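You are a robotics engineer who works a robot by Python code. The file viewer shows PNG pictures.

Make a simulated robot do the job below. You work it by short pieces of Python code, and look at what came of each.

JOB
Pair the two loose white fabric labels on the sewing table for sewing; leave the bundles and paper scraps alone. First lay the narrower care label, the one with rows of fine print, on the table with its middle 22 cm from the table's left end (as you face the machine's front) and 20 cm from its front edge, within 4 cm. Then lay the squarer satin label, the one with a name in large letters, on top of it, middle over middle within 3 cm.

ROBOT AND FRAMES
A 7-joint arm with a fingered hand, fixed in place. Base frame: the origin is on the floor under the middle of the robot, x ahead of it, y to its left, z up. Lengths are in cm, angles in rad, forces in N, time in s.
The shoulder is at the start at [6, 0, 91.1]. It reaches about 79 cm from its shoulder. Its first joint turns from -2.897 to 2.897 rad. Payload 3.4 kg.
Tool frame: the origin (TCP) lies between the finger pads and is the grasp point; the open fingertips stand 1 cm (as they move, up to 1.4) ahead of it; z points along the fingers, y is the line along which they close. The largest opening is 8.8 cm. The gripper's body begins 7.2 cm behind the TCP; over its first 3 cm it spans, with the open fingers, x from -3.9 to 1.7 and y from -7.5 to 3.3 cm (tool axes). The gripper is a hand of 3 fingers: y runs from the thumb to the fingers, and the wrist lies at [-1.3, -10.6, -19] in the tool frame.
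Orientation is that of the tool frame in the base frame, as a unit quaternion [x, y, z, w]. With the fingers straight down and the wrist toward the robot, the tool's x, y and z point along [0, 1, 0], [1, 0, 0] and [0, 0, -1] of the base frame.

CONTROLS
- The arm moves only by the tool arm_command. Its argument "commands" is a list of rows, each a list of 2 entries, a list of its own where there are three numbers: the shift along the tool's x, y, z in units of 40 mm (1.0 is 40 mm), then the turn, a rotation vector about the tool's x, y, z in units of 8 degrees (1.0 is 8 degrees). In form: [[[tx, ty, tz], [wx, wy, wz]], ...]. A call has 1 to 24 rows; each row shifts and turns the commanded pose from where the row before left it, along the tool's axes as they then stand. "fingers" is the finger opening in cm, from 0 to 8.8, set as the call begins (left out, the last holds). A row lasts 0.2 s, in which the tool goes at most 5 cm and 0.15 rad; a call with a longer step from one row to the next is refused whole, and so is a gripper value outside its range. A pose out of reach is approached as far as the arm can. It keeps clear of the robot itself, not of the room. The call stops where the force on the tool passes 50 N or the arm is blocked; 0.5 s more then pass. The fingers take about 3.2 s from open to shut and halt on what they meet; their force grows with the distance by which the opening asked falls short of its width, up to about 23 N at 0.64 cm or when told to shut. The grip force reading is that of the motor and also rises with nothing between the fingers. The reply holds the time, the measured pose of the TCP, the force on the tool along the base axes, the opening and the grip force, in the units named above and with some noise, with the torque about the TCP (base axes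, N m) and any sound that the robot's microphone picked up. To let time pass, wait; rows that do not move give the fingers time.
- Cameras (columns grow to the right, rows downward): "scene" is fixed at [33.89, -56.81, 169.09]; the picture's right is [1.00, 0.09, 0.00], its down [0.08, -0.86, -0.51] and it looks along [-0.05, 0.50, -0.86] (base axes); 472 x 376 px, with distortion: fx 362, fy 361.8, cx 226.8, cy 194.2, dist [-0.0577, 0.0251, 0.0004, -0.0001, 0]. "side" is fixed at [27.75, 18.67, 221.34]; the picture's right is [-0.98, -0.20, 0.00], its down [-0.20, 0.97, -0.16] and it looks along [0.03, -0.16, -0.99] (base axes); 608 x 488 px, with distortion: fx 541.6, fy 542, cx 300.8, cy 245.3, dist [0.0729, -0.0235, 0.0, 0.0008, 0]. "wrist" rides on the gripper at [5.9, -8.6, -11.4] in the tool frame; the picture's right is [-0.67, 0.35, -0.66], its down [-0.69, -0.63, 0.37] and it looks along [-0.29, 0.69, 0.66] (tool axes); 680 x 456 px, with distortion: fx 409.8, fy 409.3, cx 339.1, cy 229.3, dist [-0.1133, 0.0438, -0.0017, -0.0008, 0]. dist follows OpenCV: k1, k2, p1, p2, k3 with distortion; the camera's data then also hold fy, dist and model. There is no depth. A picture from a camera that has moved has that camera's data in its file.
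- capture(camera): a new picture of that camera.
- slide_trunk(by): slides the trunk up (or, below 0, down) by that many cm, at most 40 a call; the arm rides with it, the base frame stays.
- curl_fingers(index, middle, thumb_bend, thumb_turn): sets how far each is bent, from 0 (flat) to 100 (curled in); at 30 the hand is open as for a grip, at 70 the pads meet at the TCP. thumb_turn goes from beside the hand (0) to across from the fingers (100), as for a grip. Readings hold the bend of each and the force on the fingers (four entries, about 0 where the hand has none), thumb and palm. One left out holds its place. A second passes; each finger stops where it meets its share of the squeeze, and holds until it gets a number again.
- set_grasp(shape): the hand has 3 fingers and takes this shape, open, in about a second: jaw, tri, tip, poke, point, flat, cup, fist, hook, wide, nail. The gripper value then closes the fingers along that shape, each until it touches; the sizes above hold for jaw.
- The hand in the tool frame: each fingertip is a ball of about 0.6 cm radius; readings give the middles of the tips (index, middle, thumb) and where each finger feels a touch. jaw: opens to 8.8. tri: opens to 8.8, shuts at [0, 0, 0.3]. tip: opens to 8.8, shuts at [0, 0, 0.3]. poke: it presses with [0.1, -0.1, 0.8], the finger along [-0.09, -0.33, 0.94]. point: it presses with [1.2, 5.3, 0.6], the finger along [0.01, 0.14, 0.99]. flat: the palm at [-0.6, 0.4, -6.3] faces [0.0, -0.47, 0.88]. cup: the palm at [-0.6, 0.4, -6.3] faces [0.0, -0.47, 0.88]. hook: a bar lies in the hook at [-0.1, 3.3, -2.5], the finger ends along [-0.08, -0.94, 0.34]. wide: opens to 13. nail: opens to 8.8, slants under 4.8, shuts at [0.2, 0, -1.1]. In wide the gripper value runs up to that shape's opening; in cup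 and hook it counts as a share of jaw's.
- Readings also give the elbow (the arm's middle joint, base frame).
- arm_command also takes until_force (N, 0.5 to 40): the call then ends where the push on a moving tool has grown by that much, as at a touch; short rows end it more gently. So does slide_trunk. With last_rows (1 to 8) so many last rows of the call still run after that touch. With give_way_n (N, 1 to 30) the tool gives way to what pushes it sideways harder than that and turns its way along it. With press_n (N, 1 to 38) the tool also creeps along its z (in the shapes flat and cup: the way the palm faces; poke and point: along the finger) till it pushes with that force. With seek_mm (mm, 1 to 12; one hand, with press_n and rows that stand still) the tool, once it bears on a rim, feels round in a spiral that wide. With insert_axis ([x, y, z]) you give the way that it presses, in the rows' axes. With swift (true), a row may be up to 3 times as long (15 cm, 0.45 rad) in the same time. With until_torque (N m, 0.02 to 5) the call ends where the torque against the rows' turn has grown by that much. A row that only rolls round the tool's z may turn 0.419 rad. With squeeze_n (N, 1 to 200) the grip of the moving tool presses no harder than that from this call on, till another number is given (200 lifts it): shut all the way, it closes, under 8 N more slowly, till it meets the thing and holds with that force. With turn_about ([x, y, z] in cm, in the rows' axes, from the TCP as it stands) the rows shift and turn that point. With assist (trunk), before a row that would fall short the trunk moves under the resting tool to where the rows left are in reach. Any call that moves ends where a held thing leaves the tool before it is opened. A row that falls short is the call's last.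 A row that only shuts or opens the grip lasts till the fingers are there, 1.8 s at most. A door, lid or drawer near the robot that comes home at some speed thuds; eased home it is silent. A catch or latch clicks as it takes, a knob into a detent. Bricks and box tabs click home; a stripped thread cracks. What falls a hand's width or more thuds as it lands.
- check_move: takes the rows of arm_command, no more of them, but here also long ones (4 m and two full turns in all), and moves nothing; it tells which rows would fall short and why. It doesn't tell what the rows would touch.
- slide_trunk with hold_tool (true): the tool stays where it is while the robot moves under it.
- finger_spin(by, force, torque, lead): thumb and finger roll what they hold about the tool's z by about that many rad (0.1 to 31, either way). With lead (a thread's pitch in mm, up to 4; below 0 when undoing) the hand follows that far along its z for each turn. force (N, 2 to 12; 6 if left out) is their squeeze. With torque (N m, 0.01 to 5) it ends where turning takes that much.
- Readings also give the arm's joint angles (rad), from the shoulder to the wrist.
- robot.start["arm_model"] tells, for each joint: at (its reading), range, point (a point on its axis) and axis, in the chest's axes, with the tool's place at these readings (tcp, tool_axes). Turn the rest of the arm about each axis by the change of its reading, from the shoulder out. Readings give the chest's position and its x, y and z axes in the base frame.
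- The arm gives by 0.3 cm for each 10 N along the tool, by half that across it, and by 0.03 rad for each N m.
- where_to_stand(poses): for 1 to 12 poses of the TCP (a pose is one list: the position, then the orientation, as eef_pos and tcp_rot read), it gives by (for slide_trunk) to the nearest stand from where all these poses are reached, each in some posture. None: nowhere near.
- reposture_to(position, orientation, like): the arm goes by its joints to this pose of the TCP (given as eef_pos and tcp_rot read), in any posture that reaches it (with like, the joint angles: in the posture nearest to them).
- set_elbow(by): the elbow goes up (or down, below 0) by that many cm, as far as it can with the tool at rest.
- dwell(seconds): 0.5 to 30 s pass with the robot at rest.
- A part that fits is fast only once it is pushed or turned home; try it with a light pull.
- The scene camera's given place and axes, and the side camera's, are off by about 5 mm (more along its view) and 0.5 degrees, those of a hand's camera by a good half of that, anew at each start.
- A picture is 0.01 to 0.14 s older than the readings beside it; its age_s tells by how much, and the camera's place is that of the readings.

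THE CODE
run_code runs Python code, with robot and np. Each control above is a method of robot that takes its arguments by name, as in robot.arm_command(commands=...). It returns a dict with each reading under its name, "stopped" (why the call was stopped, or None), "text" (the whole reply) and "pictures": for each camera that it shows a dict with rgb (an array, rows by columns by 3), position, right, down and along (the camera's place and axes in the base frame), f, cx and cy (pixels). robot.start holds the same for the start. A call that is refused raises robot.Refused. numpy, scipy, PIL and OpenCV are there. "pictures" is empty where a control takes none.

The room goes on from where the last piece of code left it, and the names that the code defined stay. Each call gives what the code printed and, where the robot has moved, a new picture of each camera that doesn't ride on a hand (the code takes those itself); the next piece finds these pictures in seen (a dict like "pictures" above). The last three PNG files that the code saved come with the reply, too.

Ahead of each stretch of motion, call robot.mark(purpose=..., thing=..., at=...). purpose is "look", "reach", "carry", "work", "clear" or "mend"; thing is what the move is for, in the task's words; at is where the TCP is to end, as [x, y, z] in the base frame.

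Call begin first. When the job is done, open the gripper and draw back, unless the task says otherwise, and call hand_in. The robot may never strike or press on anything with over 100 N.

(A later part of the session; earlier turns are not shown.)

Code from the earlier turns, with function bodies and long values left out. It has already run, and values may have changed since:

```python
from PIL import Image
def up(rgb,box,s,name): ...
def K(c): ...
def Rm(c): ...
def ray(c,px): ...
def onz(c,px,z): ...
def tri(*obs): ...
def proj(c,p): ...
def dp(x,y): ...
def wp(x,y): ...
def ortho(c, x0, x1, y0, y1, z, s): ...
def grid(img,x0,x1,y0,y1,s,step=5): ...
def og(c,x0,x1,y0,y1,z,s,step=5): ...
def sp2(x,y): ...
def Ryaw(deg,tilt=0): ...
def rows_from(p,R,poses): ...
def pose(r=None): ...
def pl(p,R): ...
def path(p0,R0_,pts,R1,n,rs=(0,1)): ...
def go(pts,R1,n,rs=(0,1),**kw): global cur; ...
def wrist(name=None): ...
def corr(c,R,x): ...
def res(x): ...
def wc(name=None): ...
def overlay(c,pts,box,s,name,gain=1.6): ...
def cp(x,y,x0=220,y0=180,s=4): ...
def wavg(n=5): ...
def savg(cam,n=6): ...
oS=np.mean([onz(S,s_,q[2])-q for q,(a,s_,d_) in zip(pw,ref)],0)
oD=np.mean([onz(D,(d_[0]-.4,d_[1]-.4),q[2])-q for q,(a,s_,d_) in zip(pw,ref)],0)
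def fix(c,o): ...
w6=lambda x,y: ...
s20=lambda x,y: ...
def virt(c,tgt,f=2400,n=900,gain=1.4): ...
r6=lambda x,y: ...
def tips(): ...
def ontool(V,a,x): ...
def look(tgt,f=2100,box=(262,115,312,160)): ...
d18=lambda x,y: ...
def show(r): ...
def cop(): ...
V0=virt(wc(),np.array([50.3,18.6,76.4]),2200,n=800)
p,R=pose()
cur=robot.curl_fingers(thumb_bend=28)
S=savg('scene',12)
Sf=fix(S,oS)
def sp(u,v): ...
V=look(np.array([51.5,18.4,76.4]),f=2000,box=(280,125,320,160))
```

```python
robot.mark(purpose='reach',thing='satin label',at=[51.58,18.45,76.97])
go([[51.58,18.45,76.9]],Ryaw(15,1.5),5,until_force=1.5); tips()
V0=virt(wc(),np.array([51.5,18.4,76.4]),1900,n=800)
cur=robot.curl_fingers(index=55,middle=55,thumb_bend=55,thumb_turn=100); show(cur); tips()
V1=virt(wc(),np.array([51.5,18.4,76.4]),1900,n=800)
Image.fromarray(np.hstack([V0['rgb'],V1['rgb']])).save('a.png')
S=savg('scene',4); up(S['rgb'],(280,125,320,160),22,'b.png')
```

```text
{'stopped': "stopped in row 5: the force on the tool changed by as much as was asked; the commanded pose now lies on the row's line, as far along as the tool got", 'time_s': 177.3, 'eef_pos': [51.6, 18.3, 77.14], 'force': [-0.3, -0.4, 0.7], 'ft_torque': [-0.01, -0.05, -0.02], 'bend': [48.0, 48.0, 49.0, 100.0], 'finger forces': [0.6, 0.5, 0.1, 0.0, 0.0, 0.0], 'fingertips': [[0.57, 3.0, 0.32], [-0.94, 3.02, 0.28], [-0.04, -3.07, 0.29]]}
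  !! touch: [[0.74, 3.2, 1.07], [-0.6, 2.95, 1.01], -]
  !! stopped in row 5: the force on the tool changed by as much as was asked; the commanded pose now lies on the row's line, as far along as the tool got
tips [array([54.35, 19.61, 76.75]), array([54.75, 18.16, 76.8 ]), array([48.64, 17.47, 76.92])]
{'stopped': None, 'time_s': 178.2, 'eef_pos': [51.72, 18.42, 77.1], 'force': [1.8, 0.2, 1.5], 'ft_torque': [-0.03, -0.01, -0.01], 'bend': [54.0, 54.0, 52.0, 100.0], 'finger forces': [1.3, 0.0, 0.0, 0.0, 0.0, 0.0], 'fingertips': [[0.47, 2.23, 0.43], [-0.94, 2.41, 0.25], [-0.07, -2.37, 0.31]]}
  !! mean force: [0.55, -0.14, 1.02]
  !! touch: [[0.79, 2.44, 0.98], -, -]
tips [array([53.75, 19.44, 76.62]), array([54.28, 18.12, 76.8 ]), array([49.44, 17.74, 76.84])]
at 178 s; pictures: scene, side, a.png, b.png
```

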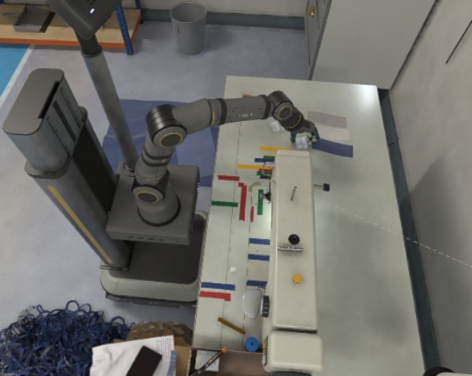

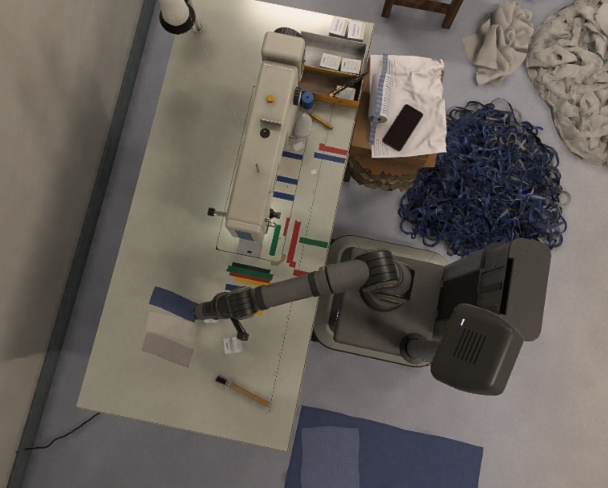

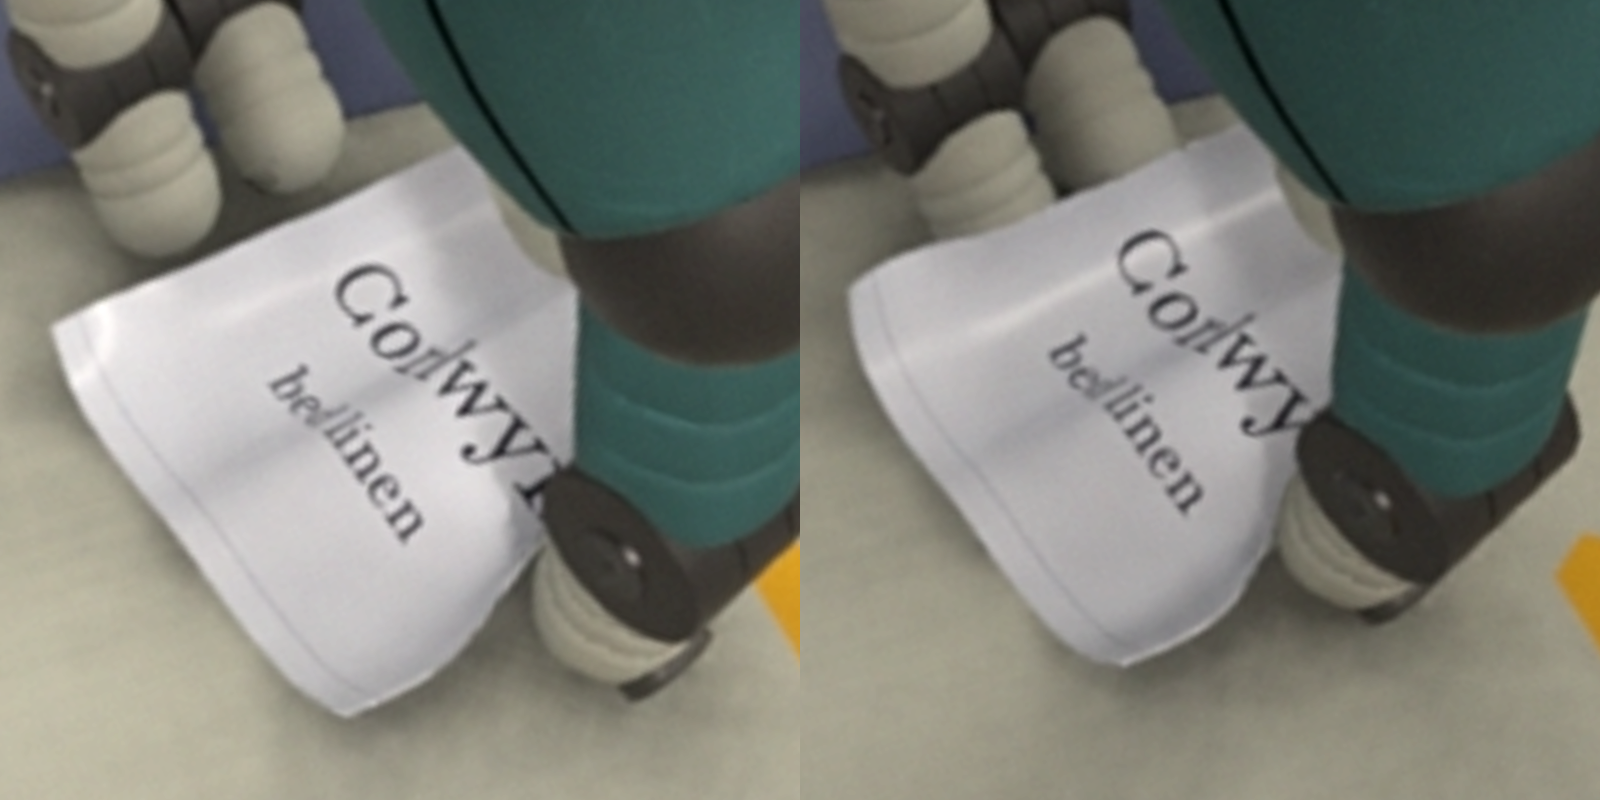

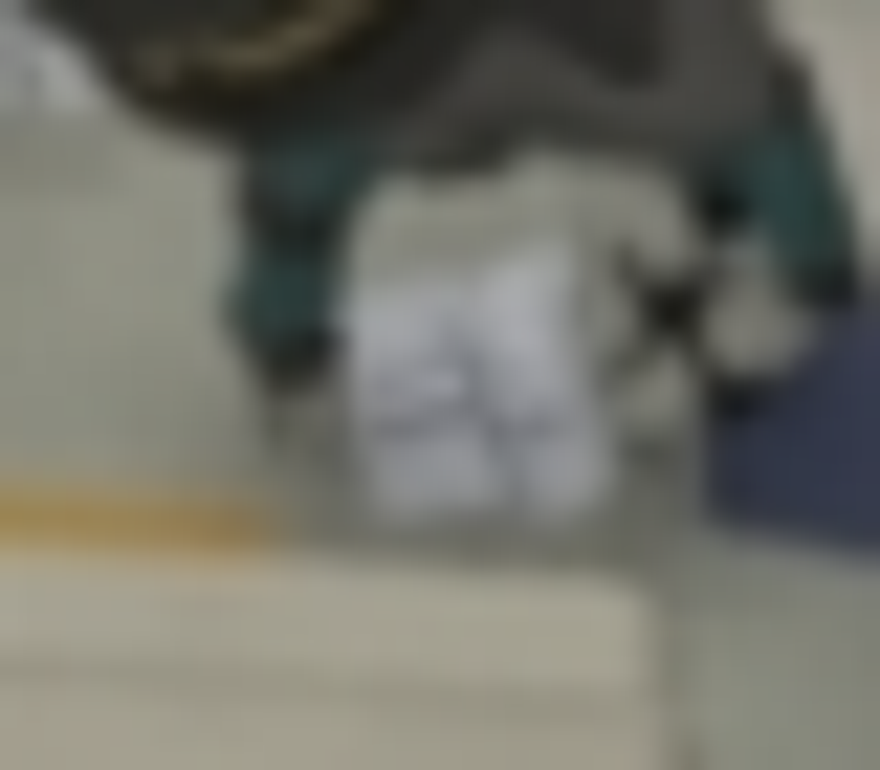

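```python
robot.mark(purpose='carry',thing='satin label',at=[44.4,25.3,77.4])
p,R=pose()
go([p+np.array([-0.1,0.1,1.0]),p+np.array([-0.5,0.5,2.2])],Ryaw(15,1.5),7); tips()
V=look(pose()[0]+np.array([0,0,-0.7]),f=1900,box=(268,115,318,160))
D=savg('side',6); Df=fix(D,oD)
im=og(Df,38,52,19,32,76.1,60,2)
(im if isinstance(im,Image.Image) else Image.fromarray(im)).save('c.png')
```

```text
{'stopped': 'stopped in row 5: the held thing left the tool; the commanded pose is now the measured one', 'time_s': 179.4, 'eef_pos': [51.39, 18.51, 78.45], 'force': [0.3, 0.5, 1.2], 'ft_torque': [-0.02, 0.02, 0.03], 'bend': [55.0, 54.0, 52.0, 100.0], 'finger forces': [0.1, 0.0, 0.0, 0.0, 0.0, 0.1], 'fingertips': [[0.49, 2.28, 0.36], [-0.94, 2.41, 0.25], [-0.07, -2.37, 0.31]]}
  !! stopped in row 5: the held thing left the tool; the commanded pose is now the measured one
tips [array([53.46, 19.56, 78.04]), array([53.95, 18.21, 78.15]), array([49.11, 17.83, 78.19])]
tips [array([53.46, 19.56, 78.04]), array([53.95, 18.21, 78.15]), array([49.11, 17.83, 78.19])]
at 179 s; pictures: scene, side, a.png, b.png, c.png
```

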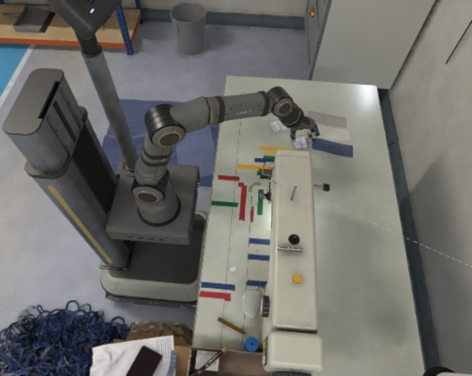

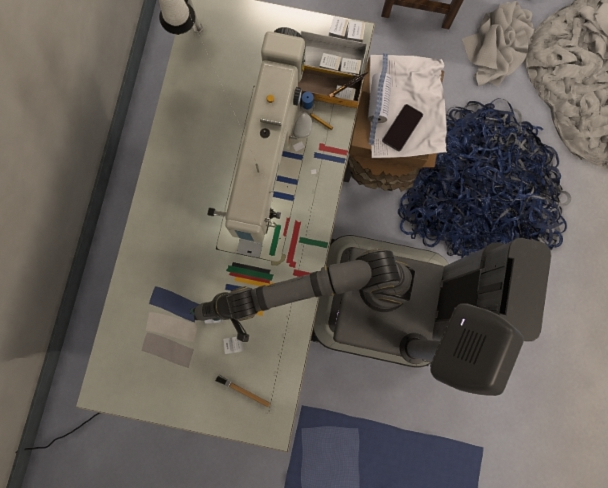

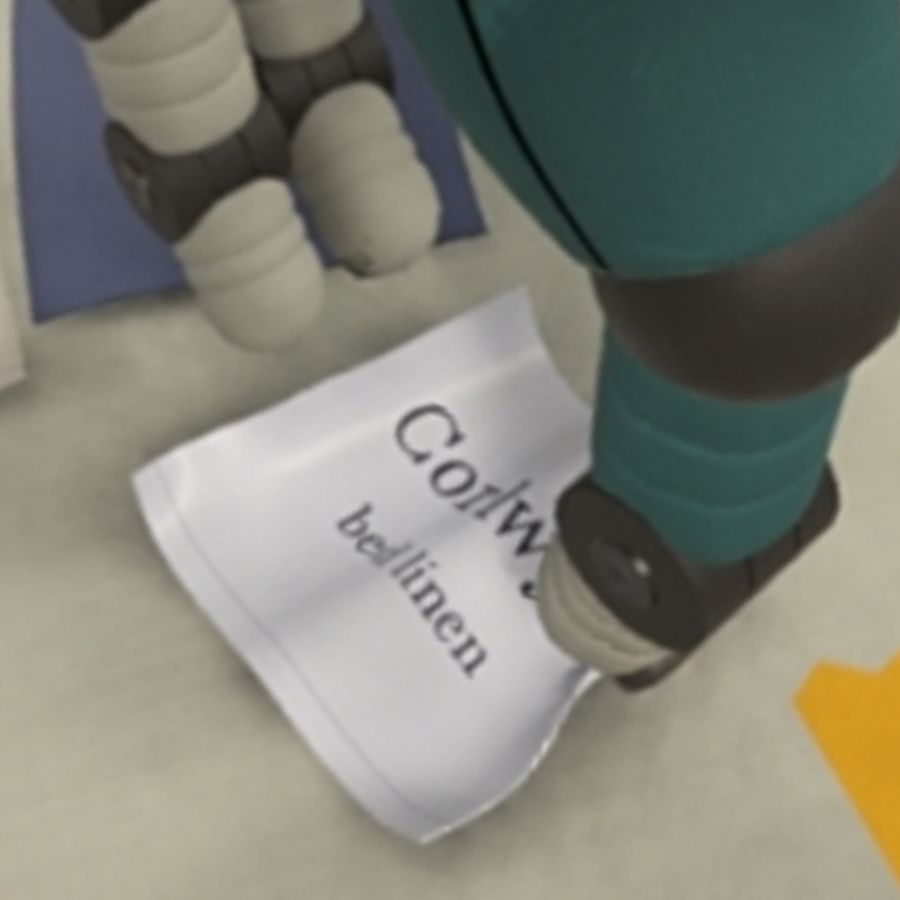

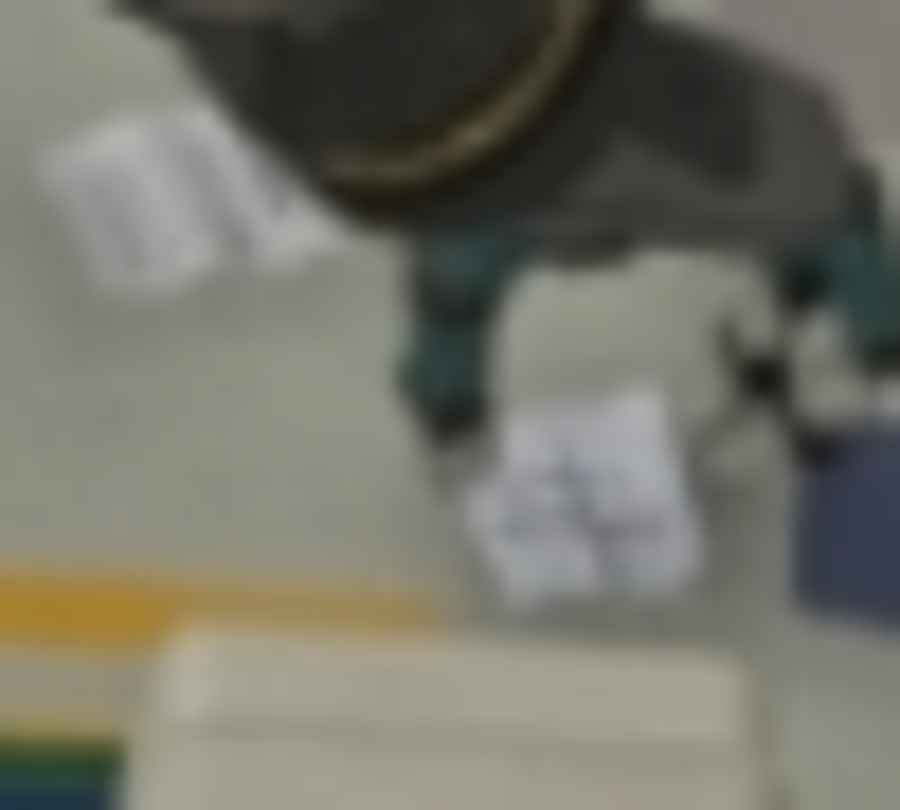

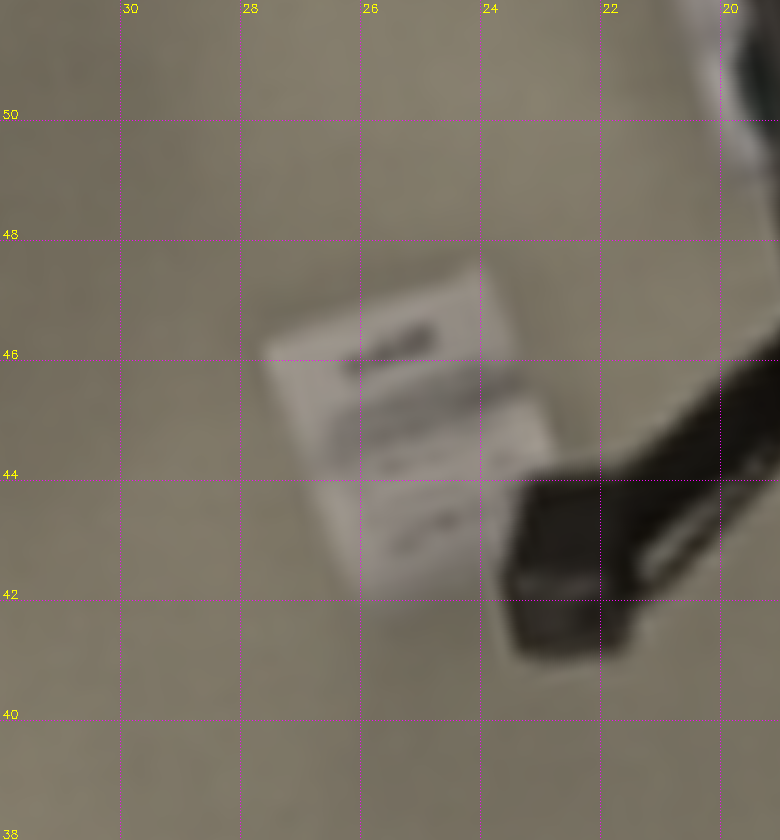

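```python
p,R=pose()
robot.mark(purpose='mend',thing='satin label',at=[51.6,16.8,77.1])
cur=robot.curl_fingers(index=62,middle=5,thumb_bend=62,thumb_turn=78); show(cur)
V=look(np.array([51.2,18.2,76.4]),f=2000)
S=savg('scene',12); up(S['rgb'],(283,129,313,154),32,'b.png')
```

```text
{'stopped': None, 'time_s': 180.7, 'eef_pos': [51.39, 18.51, 78.45], 'force': [0.4, 0.0, 0.1], 'ft_torque': [0.0, 0.04, 0.02], 'bend': [62.0, 26.0, 56.0, 89.0], 'finger forces': [0.1, 0.0, 0.1, 0.1, 0.1, 0.0], 'fingertips': [[0.48, 1.45, 0.31], [-0.91, 5.59, 0.26], [1.7, -1.75, 0.17]]}
  !! mean force: [0.02, -0.22, 0.01]
tips [array([52.66, 19.34, 78.11]), array([57.02, 19.05, 78.07]), array([49.26, 19.71, 78.31])]
at 181 s; pictures: scene, side, a.png, b.png
```

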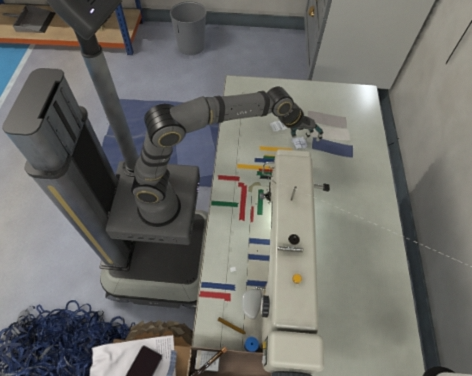

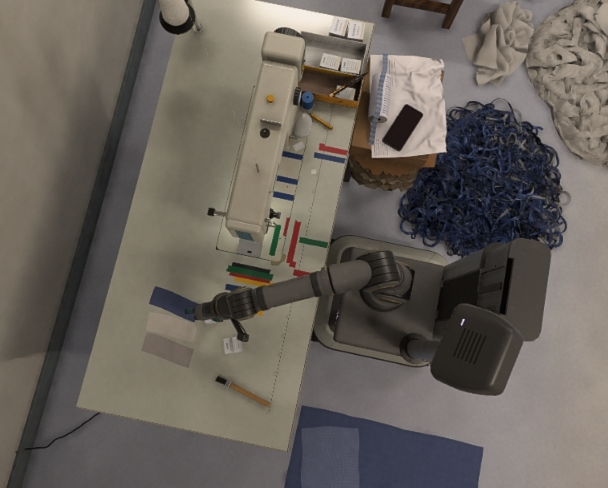

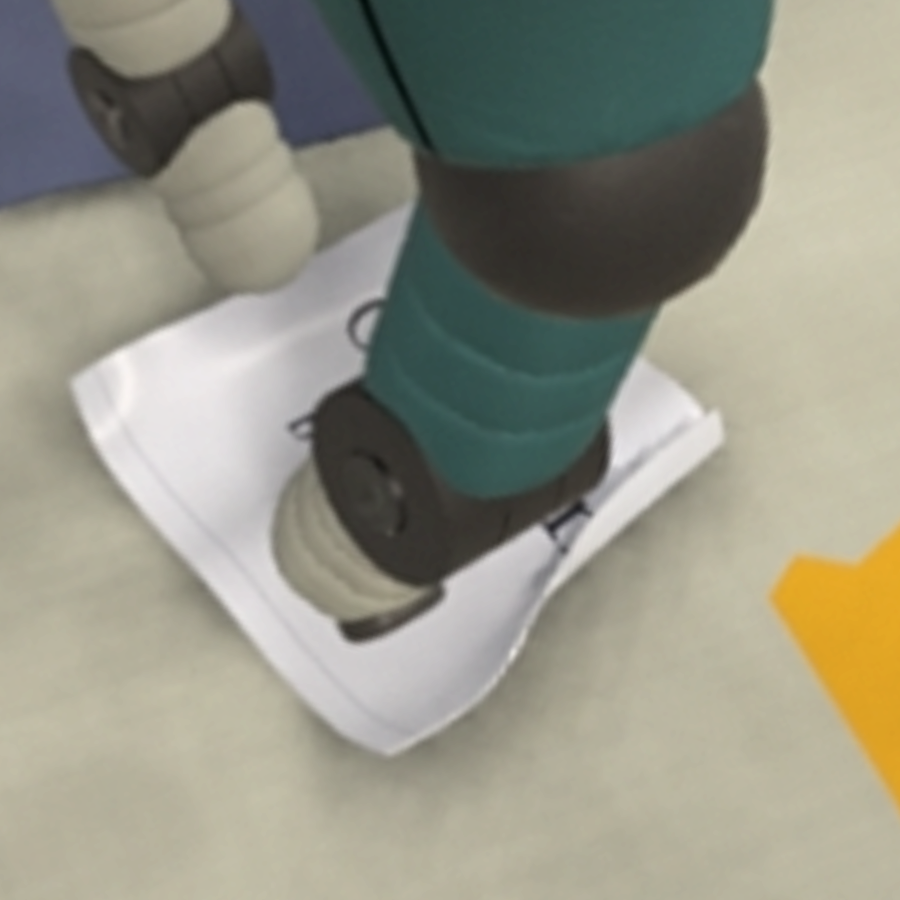

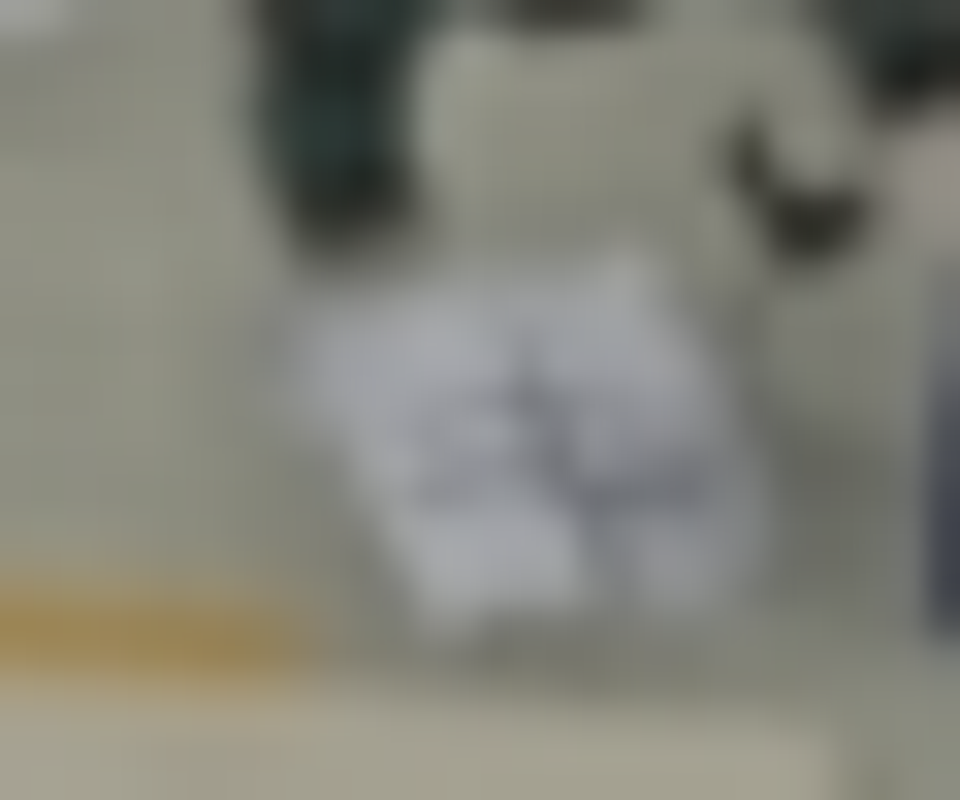

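```python
Sf=fix(S,oS)
for nm,px in dict(A=(70,383),D=(388,755),K=(495,685),H=(543,605),Gb=(725,437),Gt=(716,408),Hb=(560,590),fold2=(700,410),F=(645,357),Em=(235,295),val=(230,372)).items():
    print(nm,[np.round(onz(V,px,z)[:2],2) for z in (76.05,76.4,76.8)])
print('A',tri((V,(70,383)),(Sf,sp(630,232))))
print('D',tri((V,(388,755)),(Sf,sp(270,310))))
print('Gb',tri((V,(725,437)),(Sf,sp(440,655))))
print('E',[np.round(onz(Sf,sp(775,560),z),2) for z in (76.3,76.7)], 'valley top',onz(Sf,sp(700,632),76.05))
```

```text
A [array([53.46, 20.95]), array([53.17, 20.98]), array([52.84, 21.02])]
D [array([48.88, 19.71]), array([48.7 , 19.78]), array([48.5 , 19.84])]
K [array([49.13, 18.68]), array([48.95, 18.77]), array([48.74, 18.87])]
H [array([49.67, 18.01]), array([49.47, 18.12]), array([49.25, 18.23])]
Gb [array([50.62, 15.81]), array([50.41, 15.97]), array([50.16, 16.15])]
Gt [array([50.94, 15.74]), array([50.72, 15.9 ]), array([50.46, 16.08])]
Hb [array([49.74, 17.82]), array([49.55, 17.93]), array([49.32, 18.05])]
fold2 [array([50.98, 15.88]), array([50.75, 16.03]), array([50.49, 16.21])]
F [array([51.71, 16.06]), array([51.47, 16.21]), array([51.19, 16.38])]
Em [array([53.87, 19.24]), array([53.57, 19.31]), array([53.23, 19.4 ])]
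val [array([53.02, 19.59]), array([52.74, 19.65]), array([52.42, 19.72])]
A (array([52.63, 20.91, 76.72]), [0.24, 0.24])
D (array([48.81, 19.74, 76.19]), [0.0, 0.0])
Gb (array([50.64, 15.73, 75.88]), [0.08, 0.08])
E [array([53.91, 16.88, 76.3 ]), array([53.82, 16.56, 76.7 ])] valley top [53.18 16.09 76.05]
at 181 s; pictures: none, as the robot has not moved
```

```python
robot.mark(purpose='mend',thing='satin label',at=[52.3,17.1,77.05])
cur=robot.curl_fingers(index=66,middle=0,thumb_bend=64,thumb_turn=70); show(cur)
if cur['fingertips'][1][2]<-0.8:
    go([[52.2,17.3,78.1],[52.3,17.1,77.5],[52.3,17.1,76.85]],Ryaw(23,2),9,rs=(0,0.6),until_force=2.5); tips()
V=virt(wc(),np.array([51.2,17.8,76.4]),2100,n=900); Image.fromarray(V['rgb']).save('a.png')
S=savg('scene',3); up(S['rgb'],(280,125,320,160),22,'b.png')
```

```text
{'stopped': None, 'time_s': 182.2, 'eef_pos': [51.39, 18.51, 78.45], 'force': [-0.5, 0.9, -0.3], 'ft_torque': [-0.01, 0.05, -0.01], 'bend': [66.0, 6.0, 47.0, 80.0], 'finger forces': [0.0, 0.1, 0.1, 0.0, 0.1, 0.0], 'fingertips': [[0.57, 0.95, 0.29], [-0.93, 8.25, -1.13], [2.74, -1.46, -0.02]]}
  !! mean force: [-0.1, -0.05, 0.0]
{'stopped': None, 'time_s': 184.2, 'eef_pos': [52.3, 16.98, 76.99], 'force': [-0.2, 0.1, 2.2], 'ft_torque': [0.02, -0.07, 0.02], 'bend': [67.0, 0.0, 46.0, 76.0], 'finger forces': [0.0, 0.0, 0.0, 0.1, 0.0, 0.1], 'fingertips': [[0.57, 0.95, 0.29], [-0.87, 8.88, -1.69], [3.19, -1.39, -0.04]]}
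tips [array([52.94, 17.87, 76.67]), array([60.86, 19.68, 78.36]), array([49.77, 19.37, 77.09])]
at 184 s; pictures: scene, side, a.png, b.png
```

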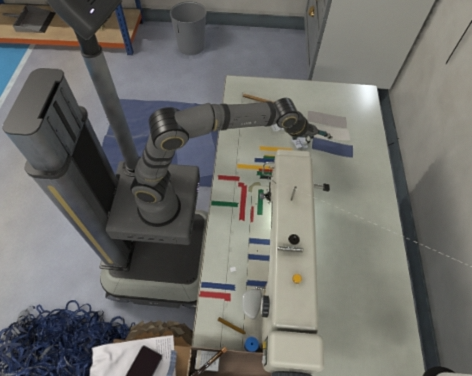

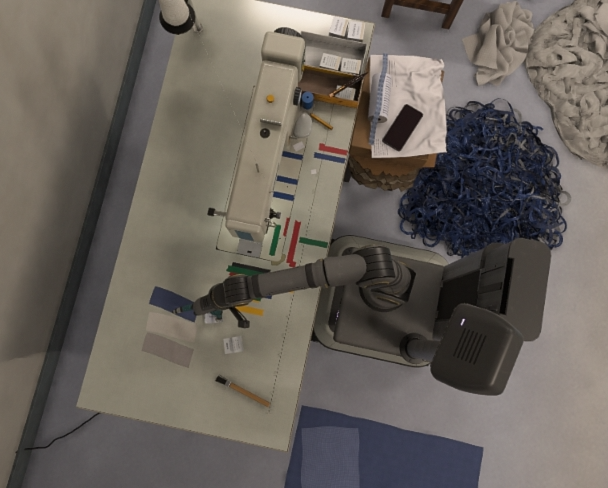

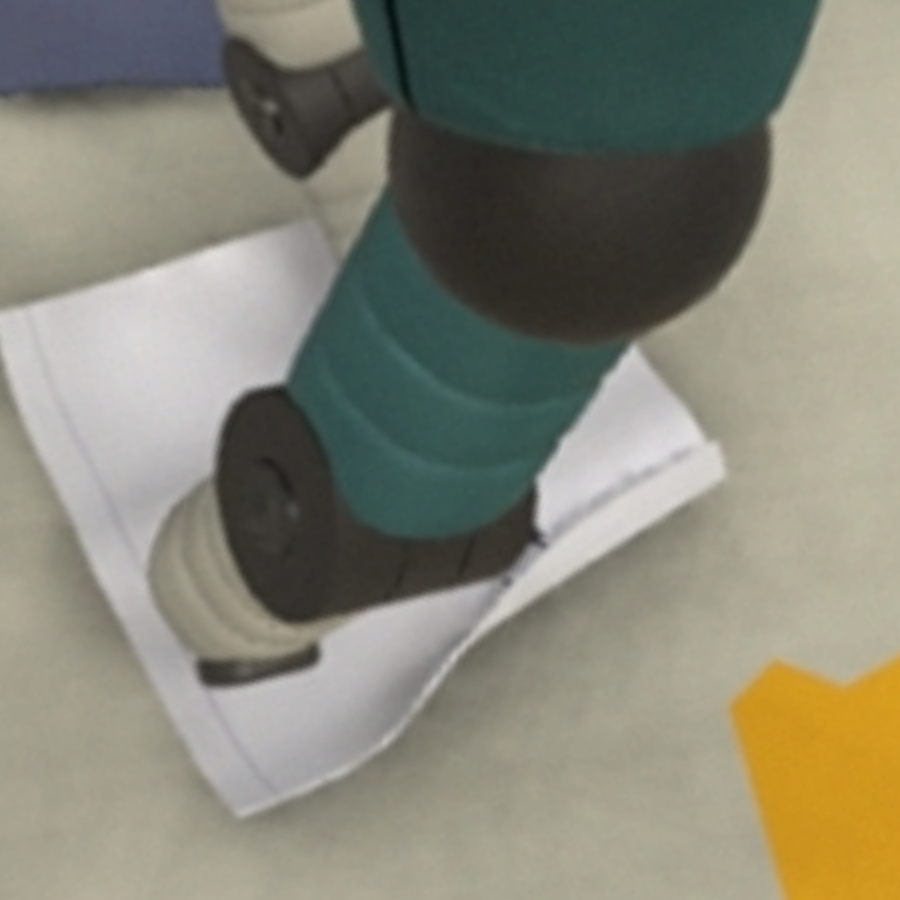

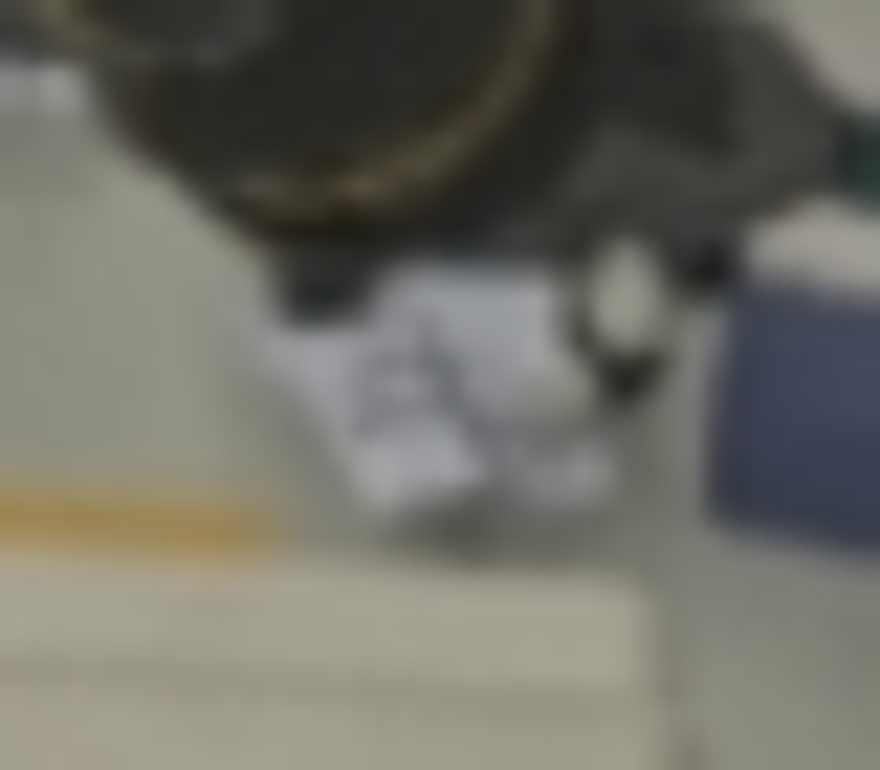

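```python
p,R=pose()
for px in [(727,475),(490,630)]:
    q=onz(V,px,76.05); print(np.round(q,2),'tool',np.round(R.inv().apply(q-p),2))
robot.mark(purpose='mend',thing='satin label',at=[52.3,17.0,76.97])
cur=robot.curl_fingers(thumb_bend=62,thumb_turn=97); 
V=virt(wc(),np.array([51.2,17.8,76.4]),2100,n=900); Image.fromarray(V['rgb']).save('a.png')
show(cur); tips()
S=savg('scene',3); up(S['rgb'],(280,125,320,160),22,'b.png')
```

```text
[50.88 15.78 76.05] tool [-0.55 -1.74  1.  ]
[49.87 17.74 76.05] tool [ 1.65 -1.9   1.01]
{'stopped': None, 'time_s': 185.2, 'eef_pos': [52.3, 16.98, 76.98], 'force': [0.9, 0.0, 3.0], 'ft_torque': [0.02, -0.05, 0.02], 'bend': [67.0, 0.0, 49.0, 97.0], 'finger forces': [0.1, 0.1, 0.0, 0.0, 0.0, 0.1], 'fingertips': [[0.57, 0.95, 0.29], [-0.87, 8.88, -1.69], [0.63, -1.6, 0.37]]}
  !! mean force: [0.61, 0.12, 2.72]
tips [array([52.94, 17.88, 76.66]), array([60.85, 19.7 , 78.38]), array([50.57, 16.92, 76.66])]
at 185 s; pictures: scene, side, a.png, b.png
```

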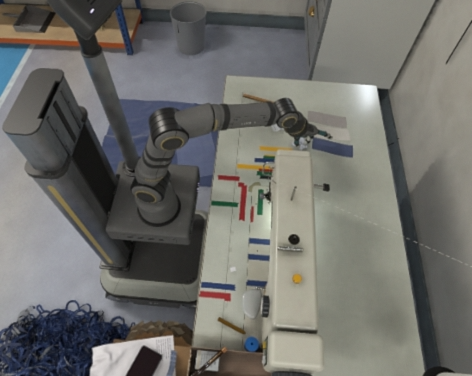

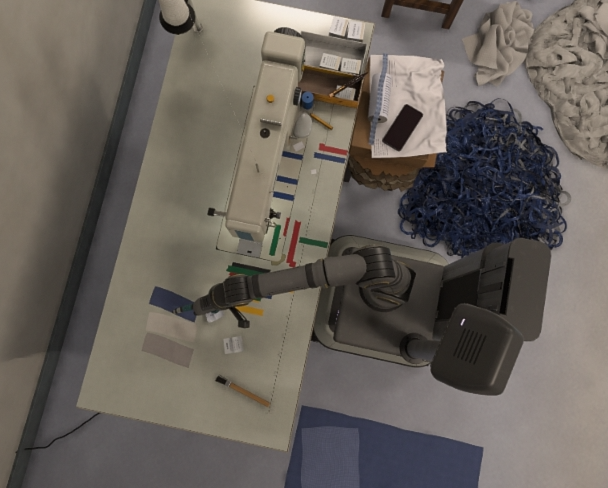

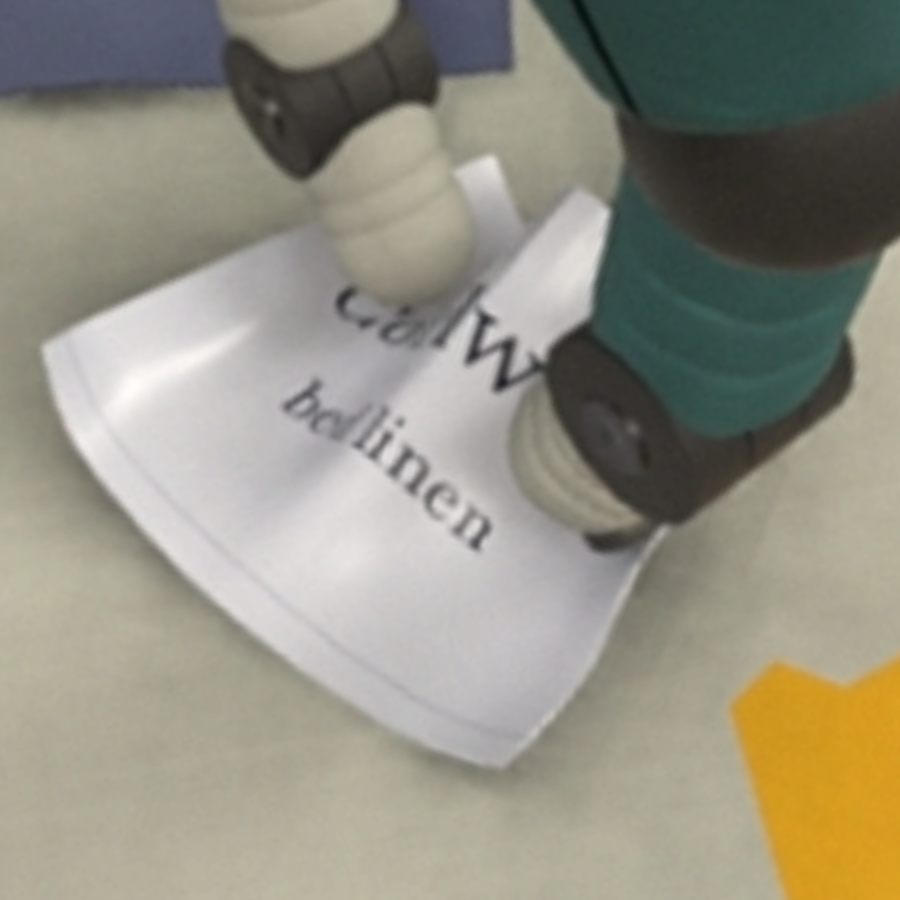

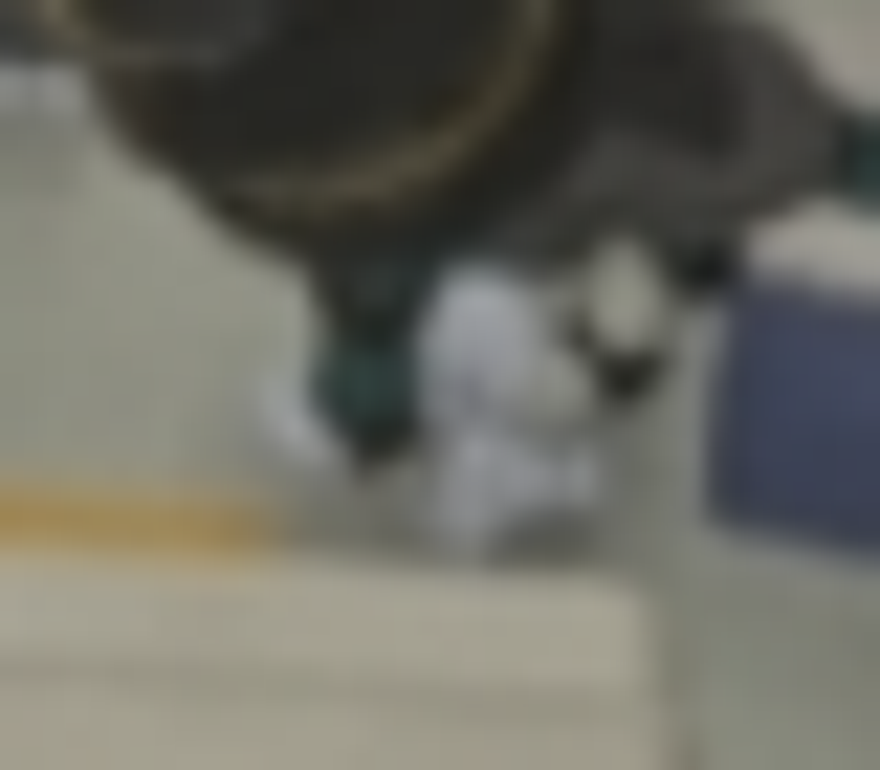

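```python
cur=robot.curl_fingers(thumb_bend=51,thumb_turn=97); 
V=virt(wc(),np.array([51.0,17.6,76.4]),2100,n=900); Image.fromarray(V['rgb']).save('a.png')
show(cur); tips()
S=savg('scene',3); up(S['rgb'],(280,125,320,160),22,'b.png')
```

```text
{'stopped': None, 'time_s': 186.3, 'eef_pos': [52.3, 16.98, 76.98], 'force': [1.0, 0.5, 3.2], 'ft_torque': [0.01, -0.04, 0.0], 'bend': [67.0, 0.0, 50.0, 98.0], 'finger forces': [0.1, 0.1, 0.0, 0.1, 0.1, 0.1], 'fingertips': [[0.57, 0.95, 0.29], [-0.87, 8.88, -1.69], [0.31, -2.68, 0.32]]}
  !! mean force: [0.38, 0.1, 2.65]
tips [array([52.94, 17.88, 76.66]), array([60.85, 19.7 , 78.38]), array([49.71, 16.2 , 76.75])]
at 186 s; pictures: scene, side, a.png, b.png
```

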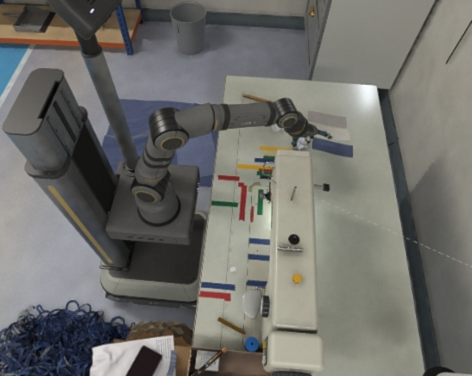

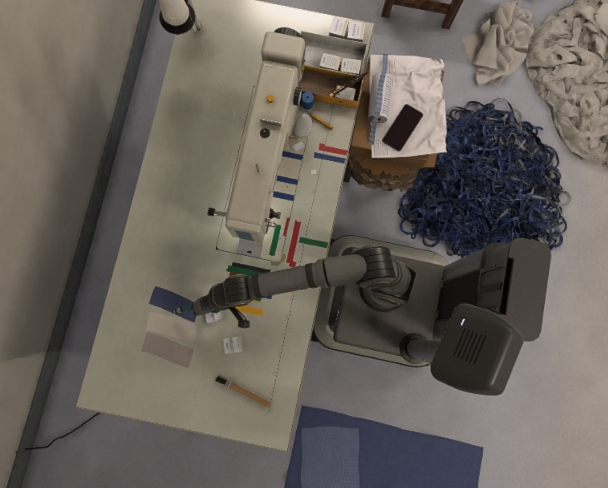

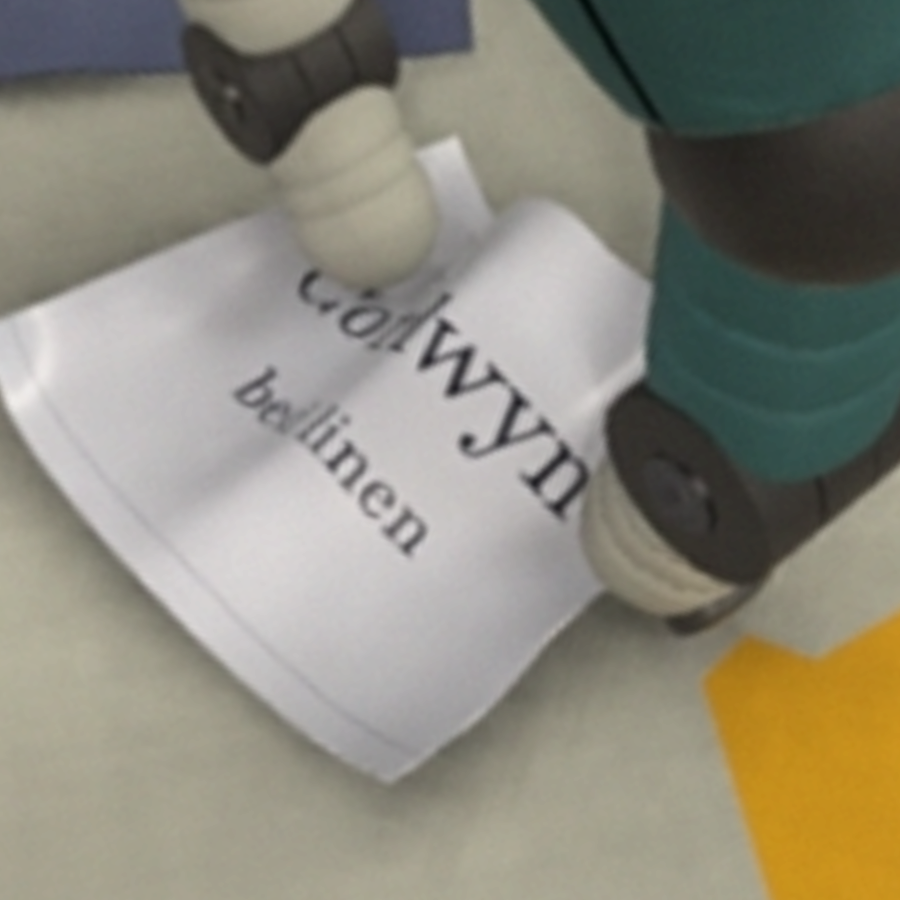

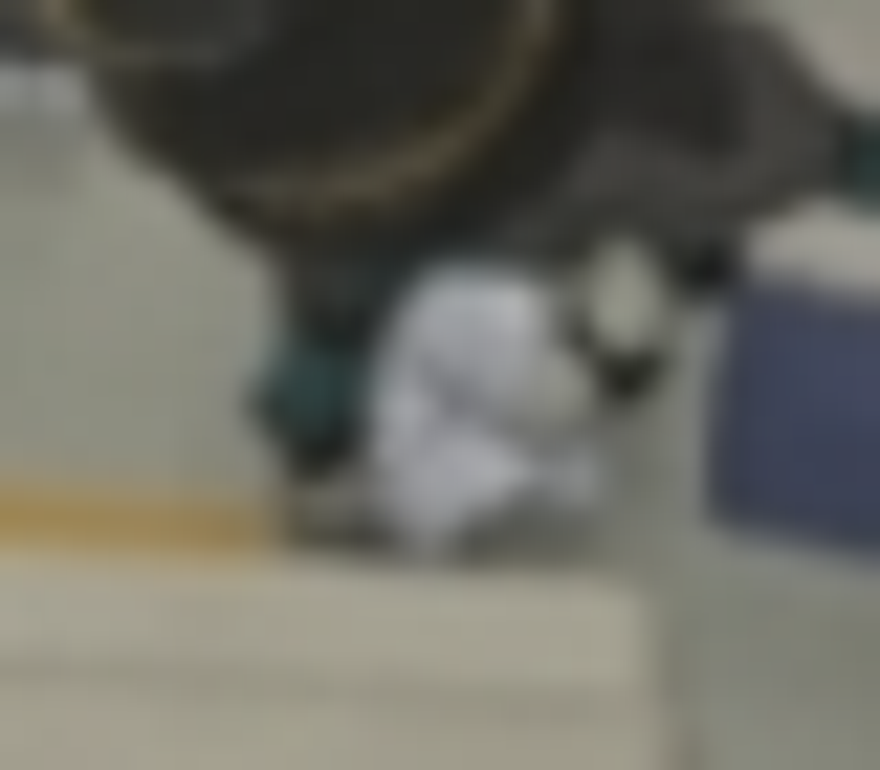

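```python
p,R=pose()
robot.mark(purpose='reach',thing='satin label',at=[53.0,18.6,77.0])
go([p+np.array([0,0,1.3]),[52.7,18.4,78.9]],Ryaw(17,1),7,rs=(0.4,1))
V=look(np.array([51.2,18.2,76.4]),f=2000)
S=savg('scene',12); up(S['rgb'],(283,129,313,154),32,'b.png')
```

```text
{'stopped': 'stopped in row 4: the held thing left the tool; the commanded pose is now the measured one', 'time_s': 187.6, 'eef_pos': [52.33, 16.95, 78.25], 'force': [-0.6, -1.1, 0.3], 'ft_torque': [0.01, 0.0, 0.0], 'bend': [66.0, 0.0, 52.0, 98.0], 'finger forces': [0.0, 0.1, 0.1, 0.1, 0.1, 0.1], 'fingertips': [[0.57, 0.95, 0.29], [-0.87, 8.88, -1.69], [0.32, -2.81, 0.31]]}
  !! stopped in row 4: the held thing left the tool; the commanded pose is now the measured one
tips [array([52.99, 17.83, 77.93]), array([60.96, 19.43, 79.62]), array([49.59, 16.21, 78.04])]
at 188 s; pictures: scene, side, a.png, b.png
```

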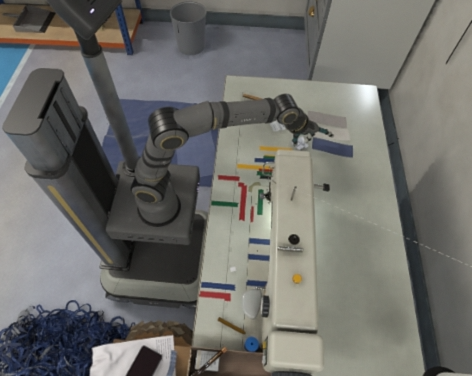

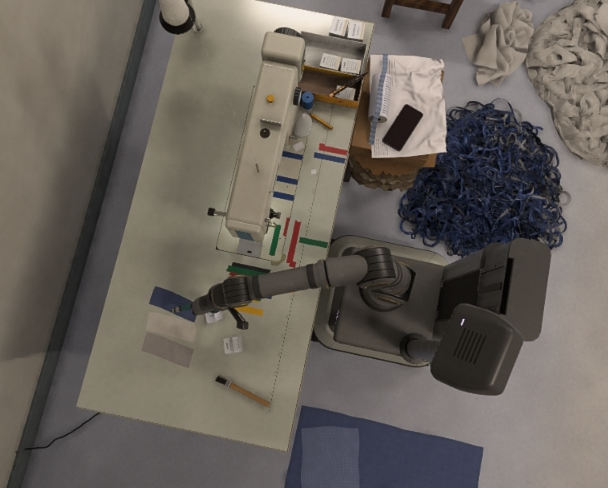

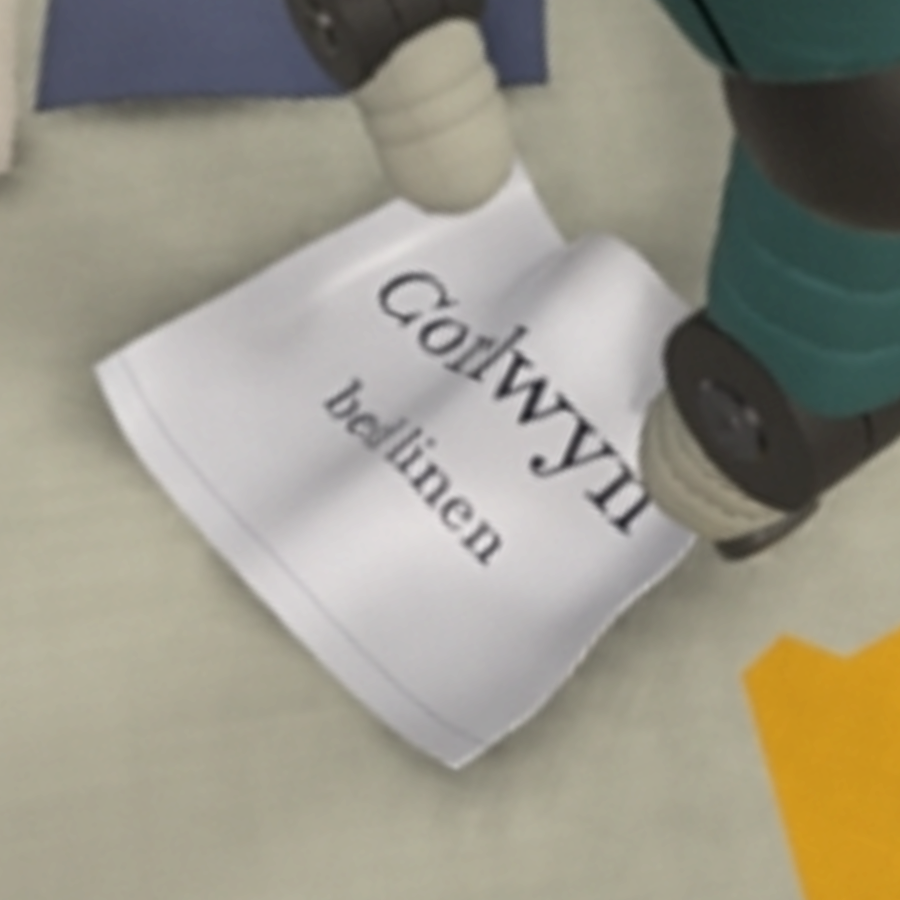

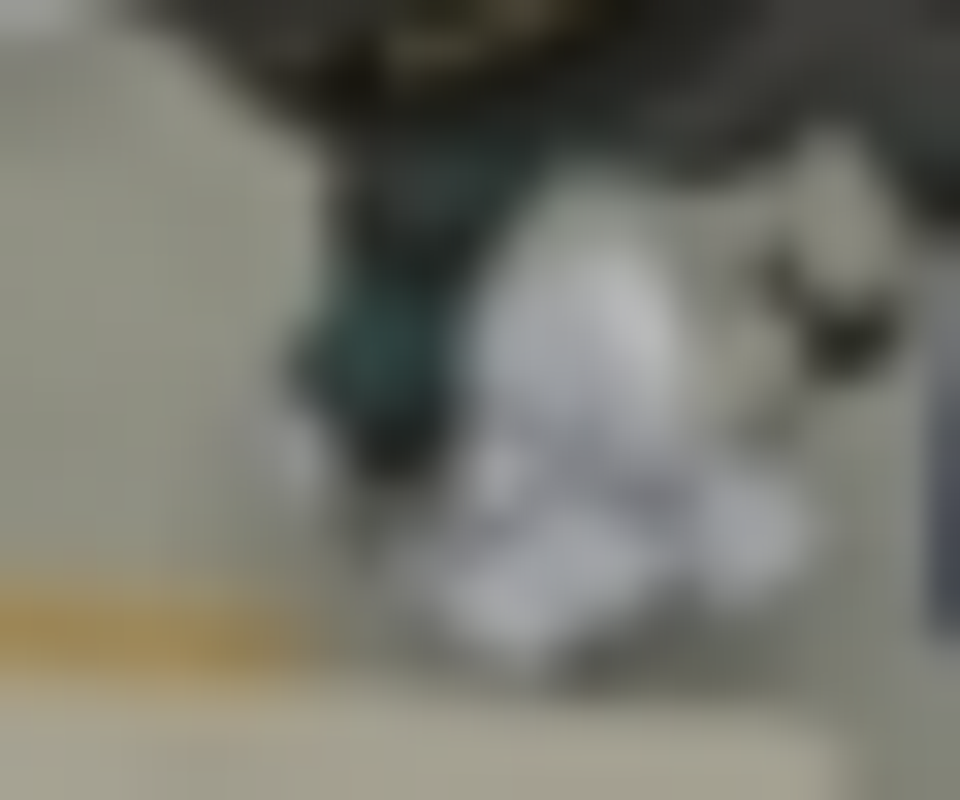

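```python
Sf=fix(S,oS)
for nm,px in dict(A=(93,368),B=(150,475),C=(240,590),D=(457,771),K=(590,650),E=(520,155),Em=(290,255),Eq=(190,315),val=(335,290),vtop=(568,245),F=(605,235)).items():
    print(nm,[np.round(onz(V,px,z)[:2],2) for z in (76.05,76.4,76.8)])
print('A',tri((V,(93,368)),(Sf,sp(620,225))))
print('E',tri((V,(520,155)),(Sf,sp(822,530))))
print('F',tri((V,(605,235)),(Sf,sp(650,590))))
print('G',[np.round(onz(Sf,sp(525,680),z),2) for z in (76.05,76.4)])
print('edge scene',[np.round(onz(Sf,sp(690,370),z),2) for z in (76.05,76.4,76.8)])
```

```text
A [array([52.72, 21.01]), array([52.47, 20.98]), array([52.18, 20.94])]
B [array([51.58, 20.62]), array([51.35, 20.6 ]), array([51.1 , 20.57])]
C [array([50.39, 20.01]), array([50.2, 20. ]), array([49.98, 19.99])]
D [array([48.6 , 18.57]), array([48.45, 18.6 ]), array([48.28, 18.63])]
K [array([49.43, 17.39]), array([49.26, 17.45]), array([49.06, 17.51])]
E [array([54.47, 17.02]), array([54.17, 17.08]), array([53.83, 17.16])]
Em [array([53.66, 19.22]), array([53.38, 19.23]), array([53.06, 19.24])]
Eq [array([53.15, 20.15]), array([52.88, 20.14]), array([52.58, 20.12])]
val [array([53.21, 18.88]), array([52.95, 18.9 ]), array([52.64, 18.92])]
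vtop [array([53.37, 16.79]), array([53.1 , 16.86]), array([52.79, 16.94])]
F [array([53.43, 16.44]), array([53.16, 16.52]), array([52.85, 16.61])]
A (array([52.38, 20.96, 76.5 ]), [0.01, 0.01])
E (array([54.28, 17.13, 76.42]), [0.11, 0.11])
F (array([52.82, 16.46, 76.46]), [0.26, 0.26])
G [array([51.4 , 15.31, 76.05]), array([51.34, 15.04, 76.4 ])]
edge scene [array([53.14, 19.48, 76.05]), array([53.08, 19.19, 76.4 ]), array([53.  , 18.85, 76.8 ])]
at 188 s; pictures: none, as the robot has not moved
```

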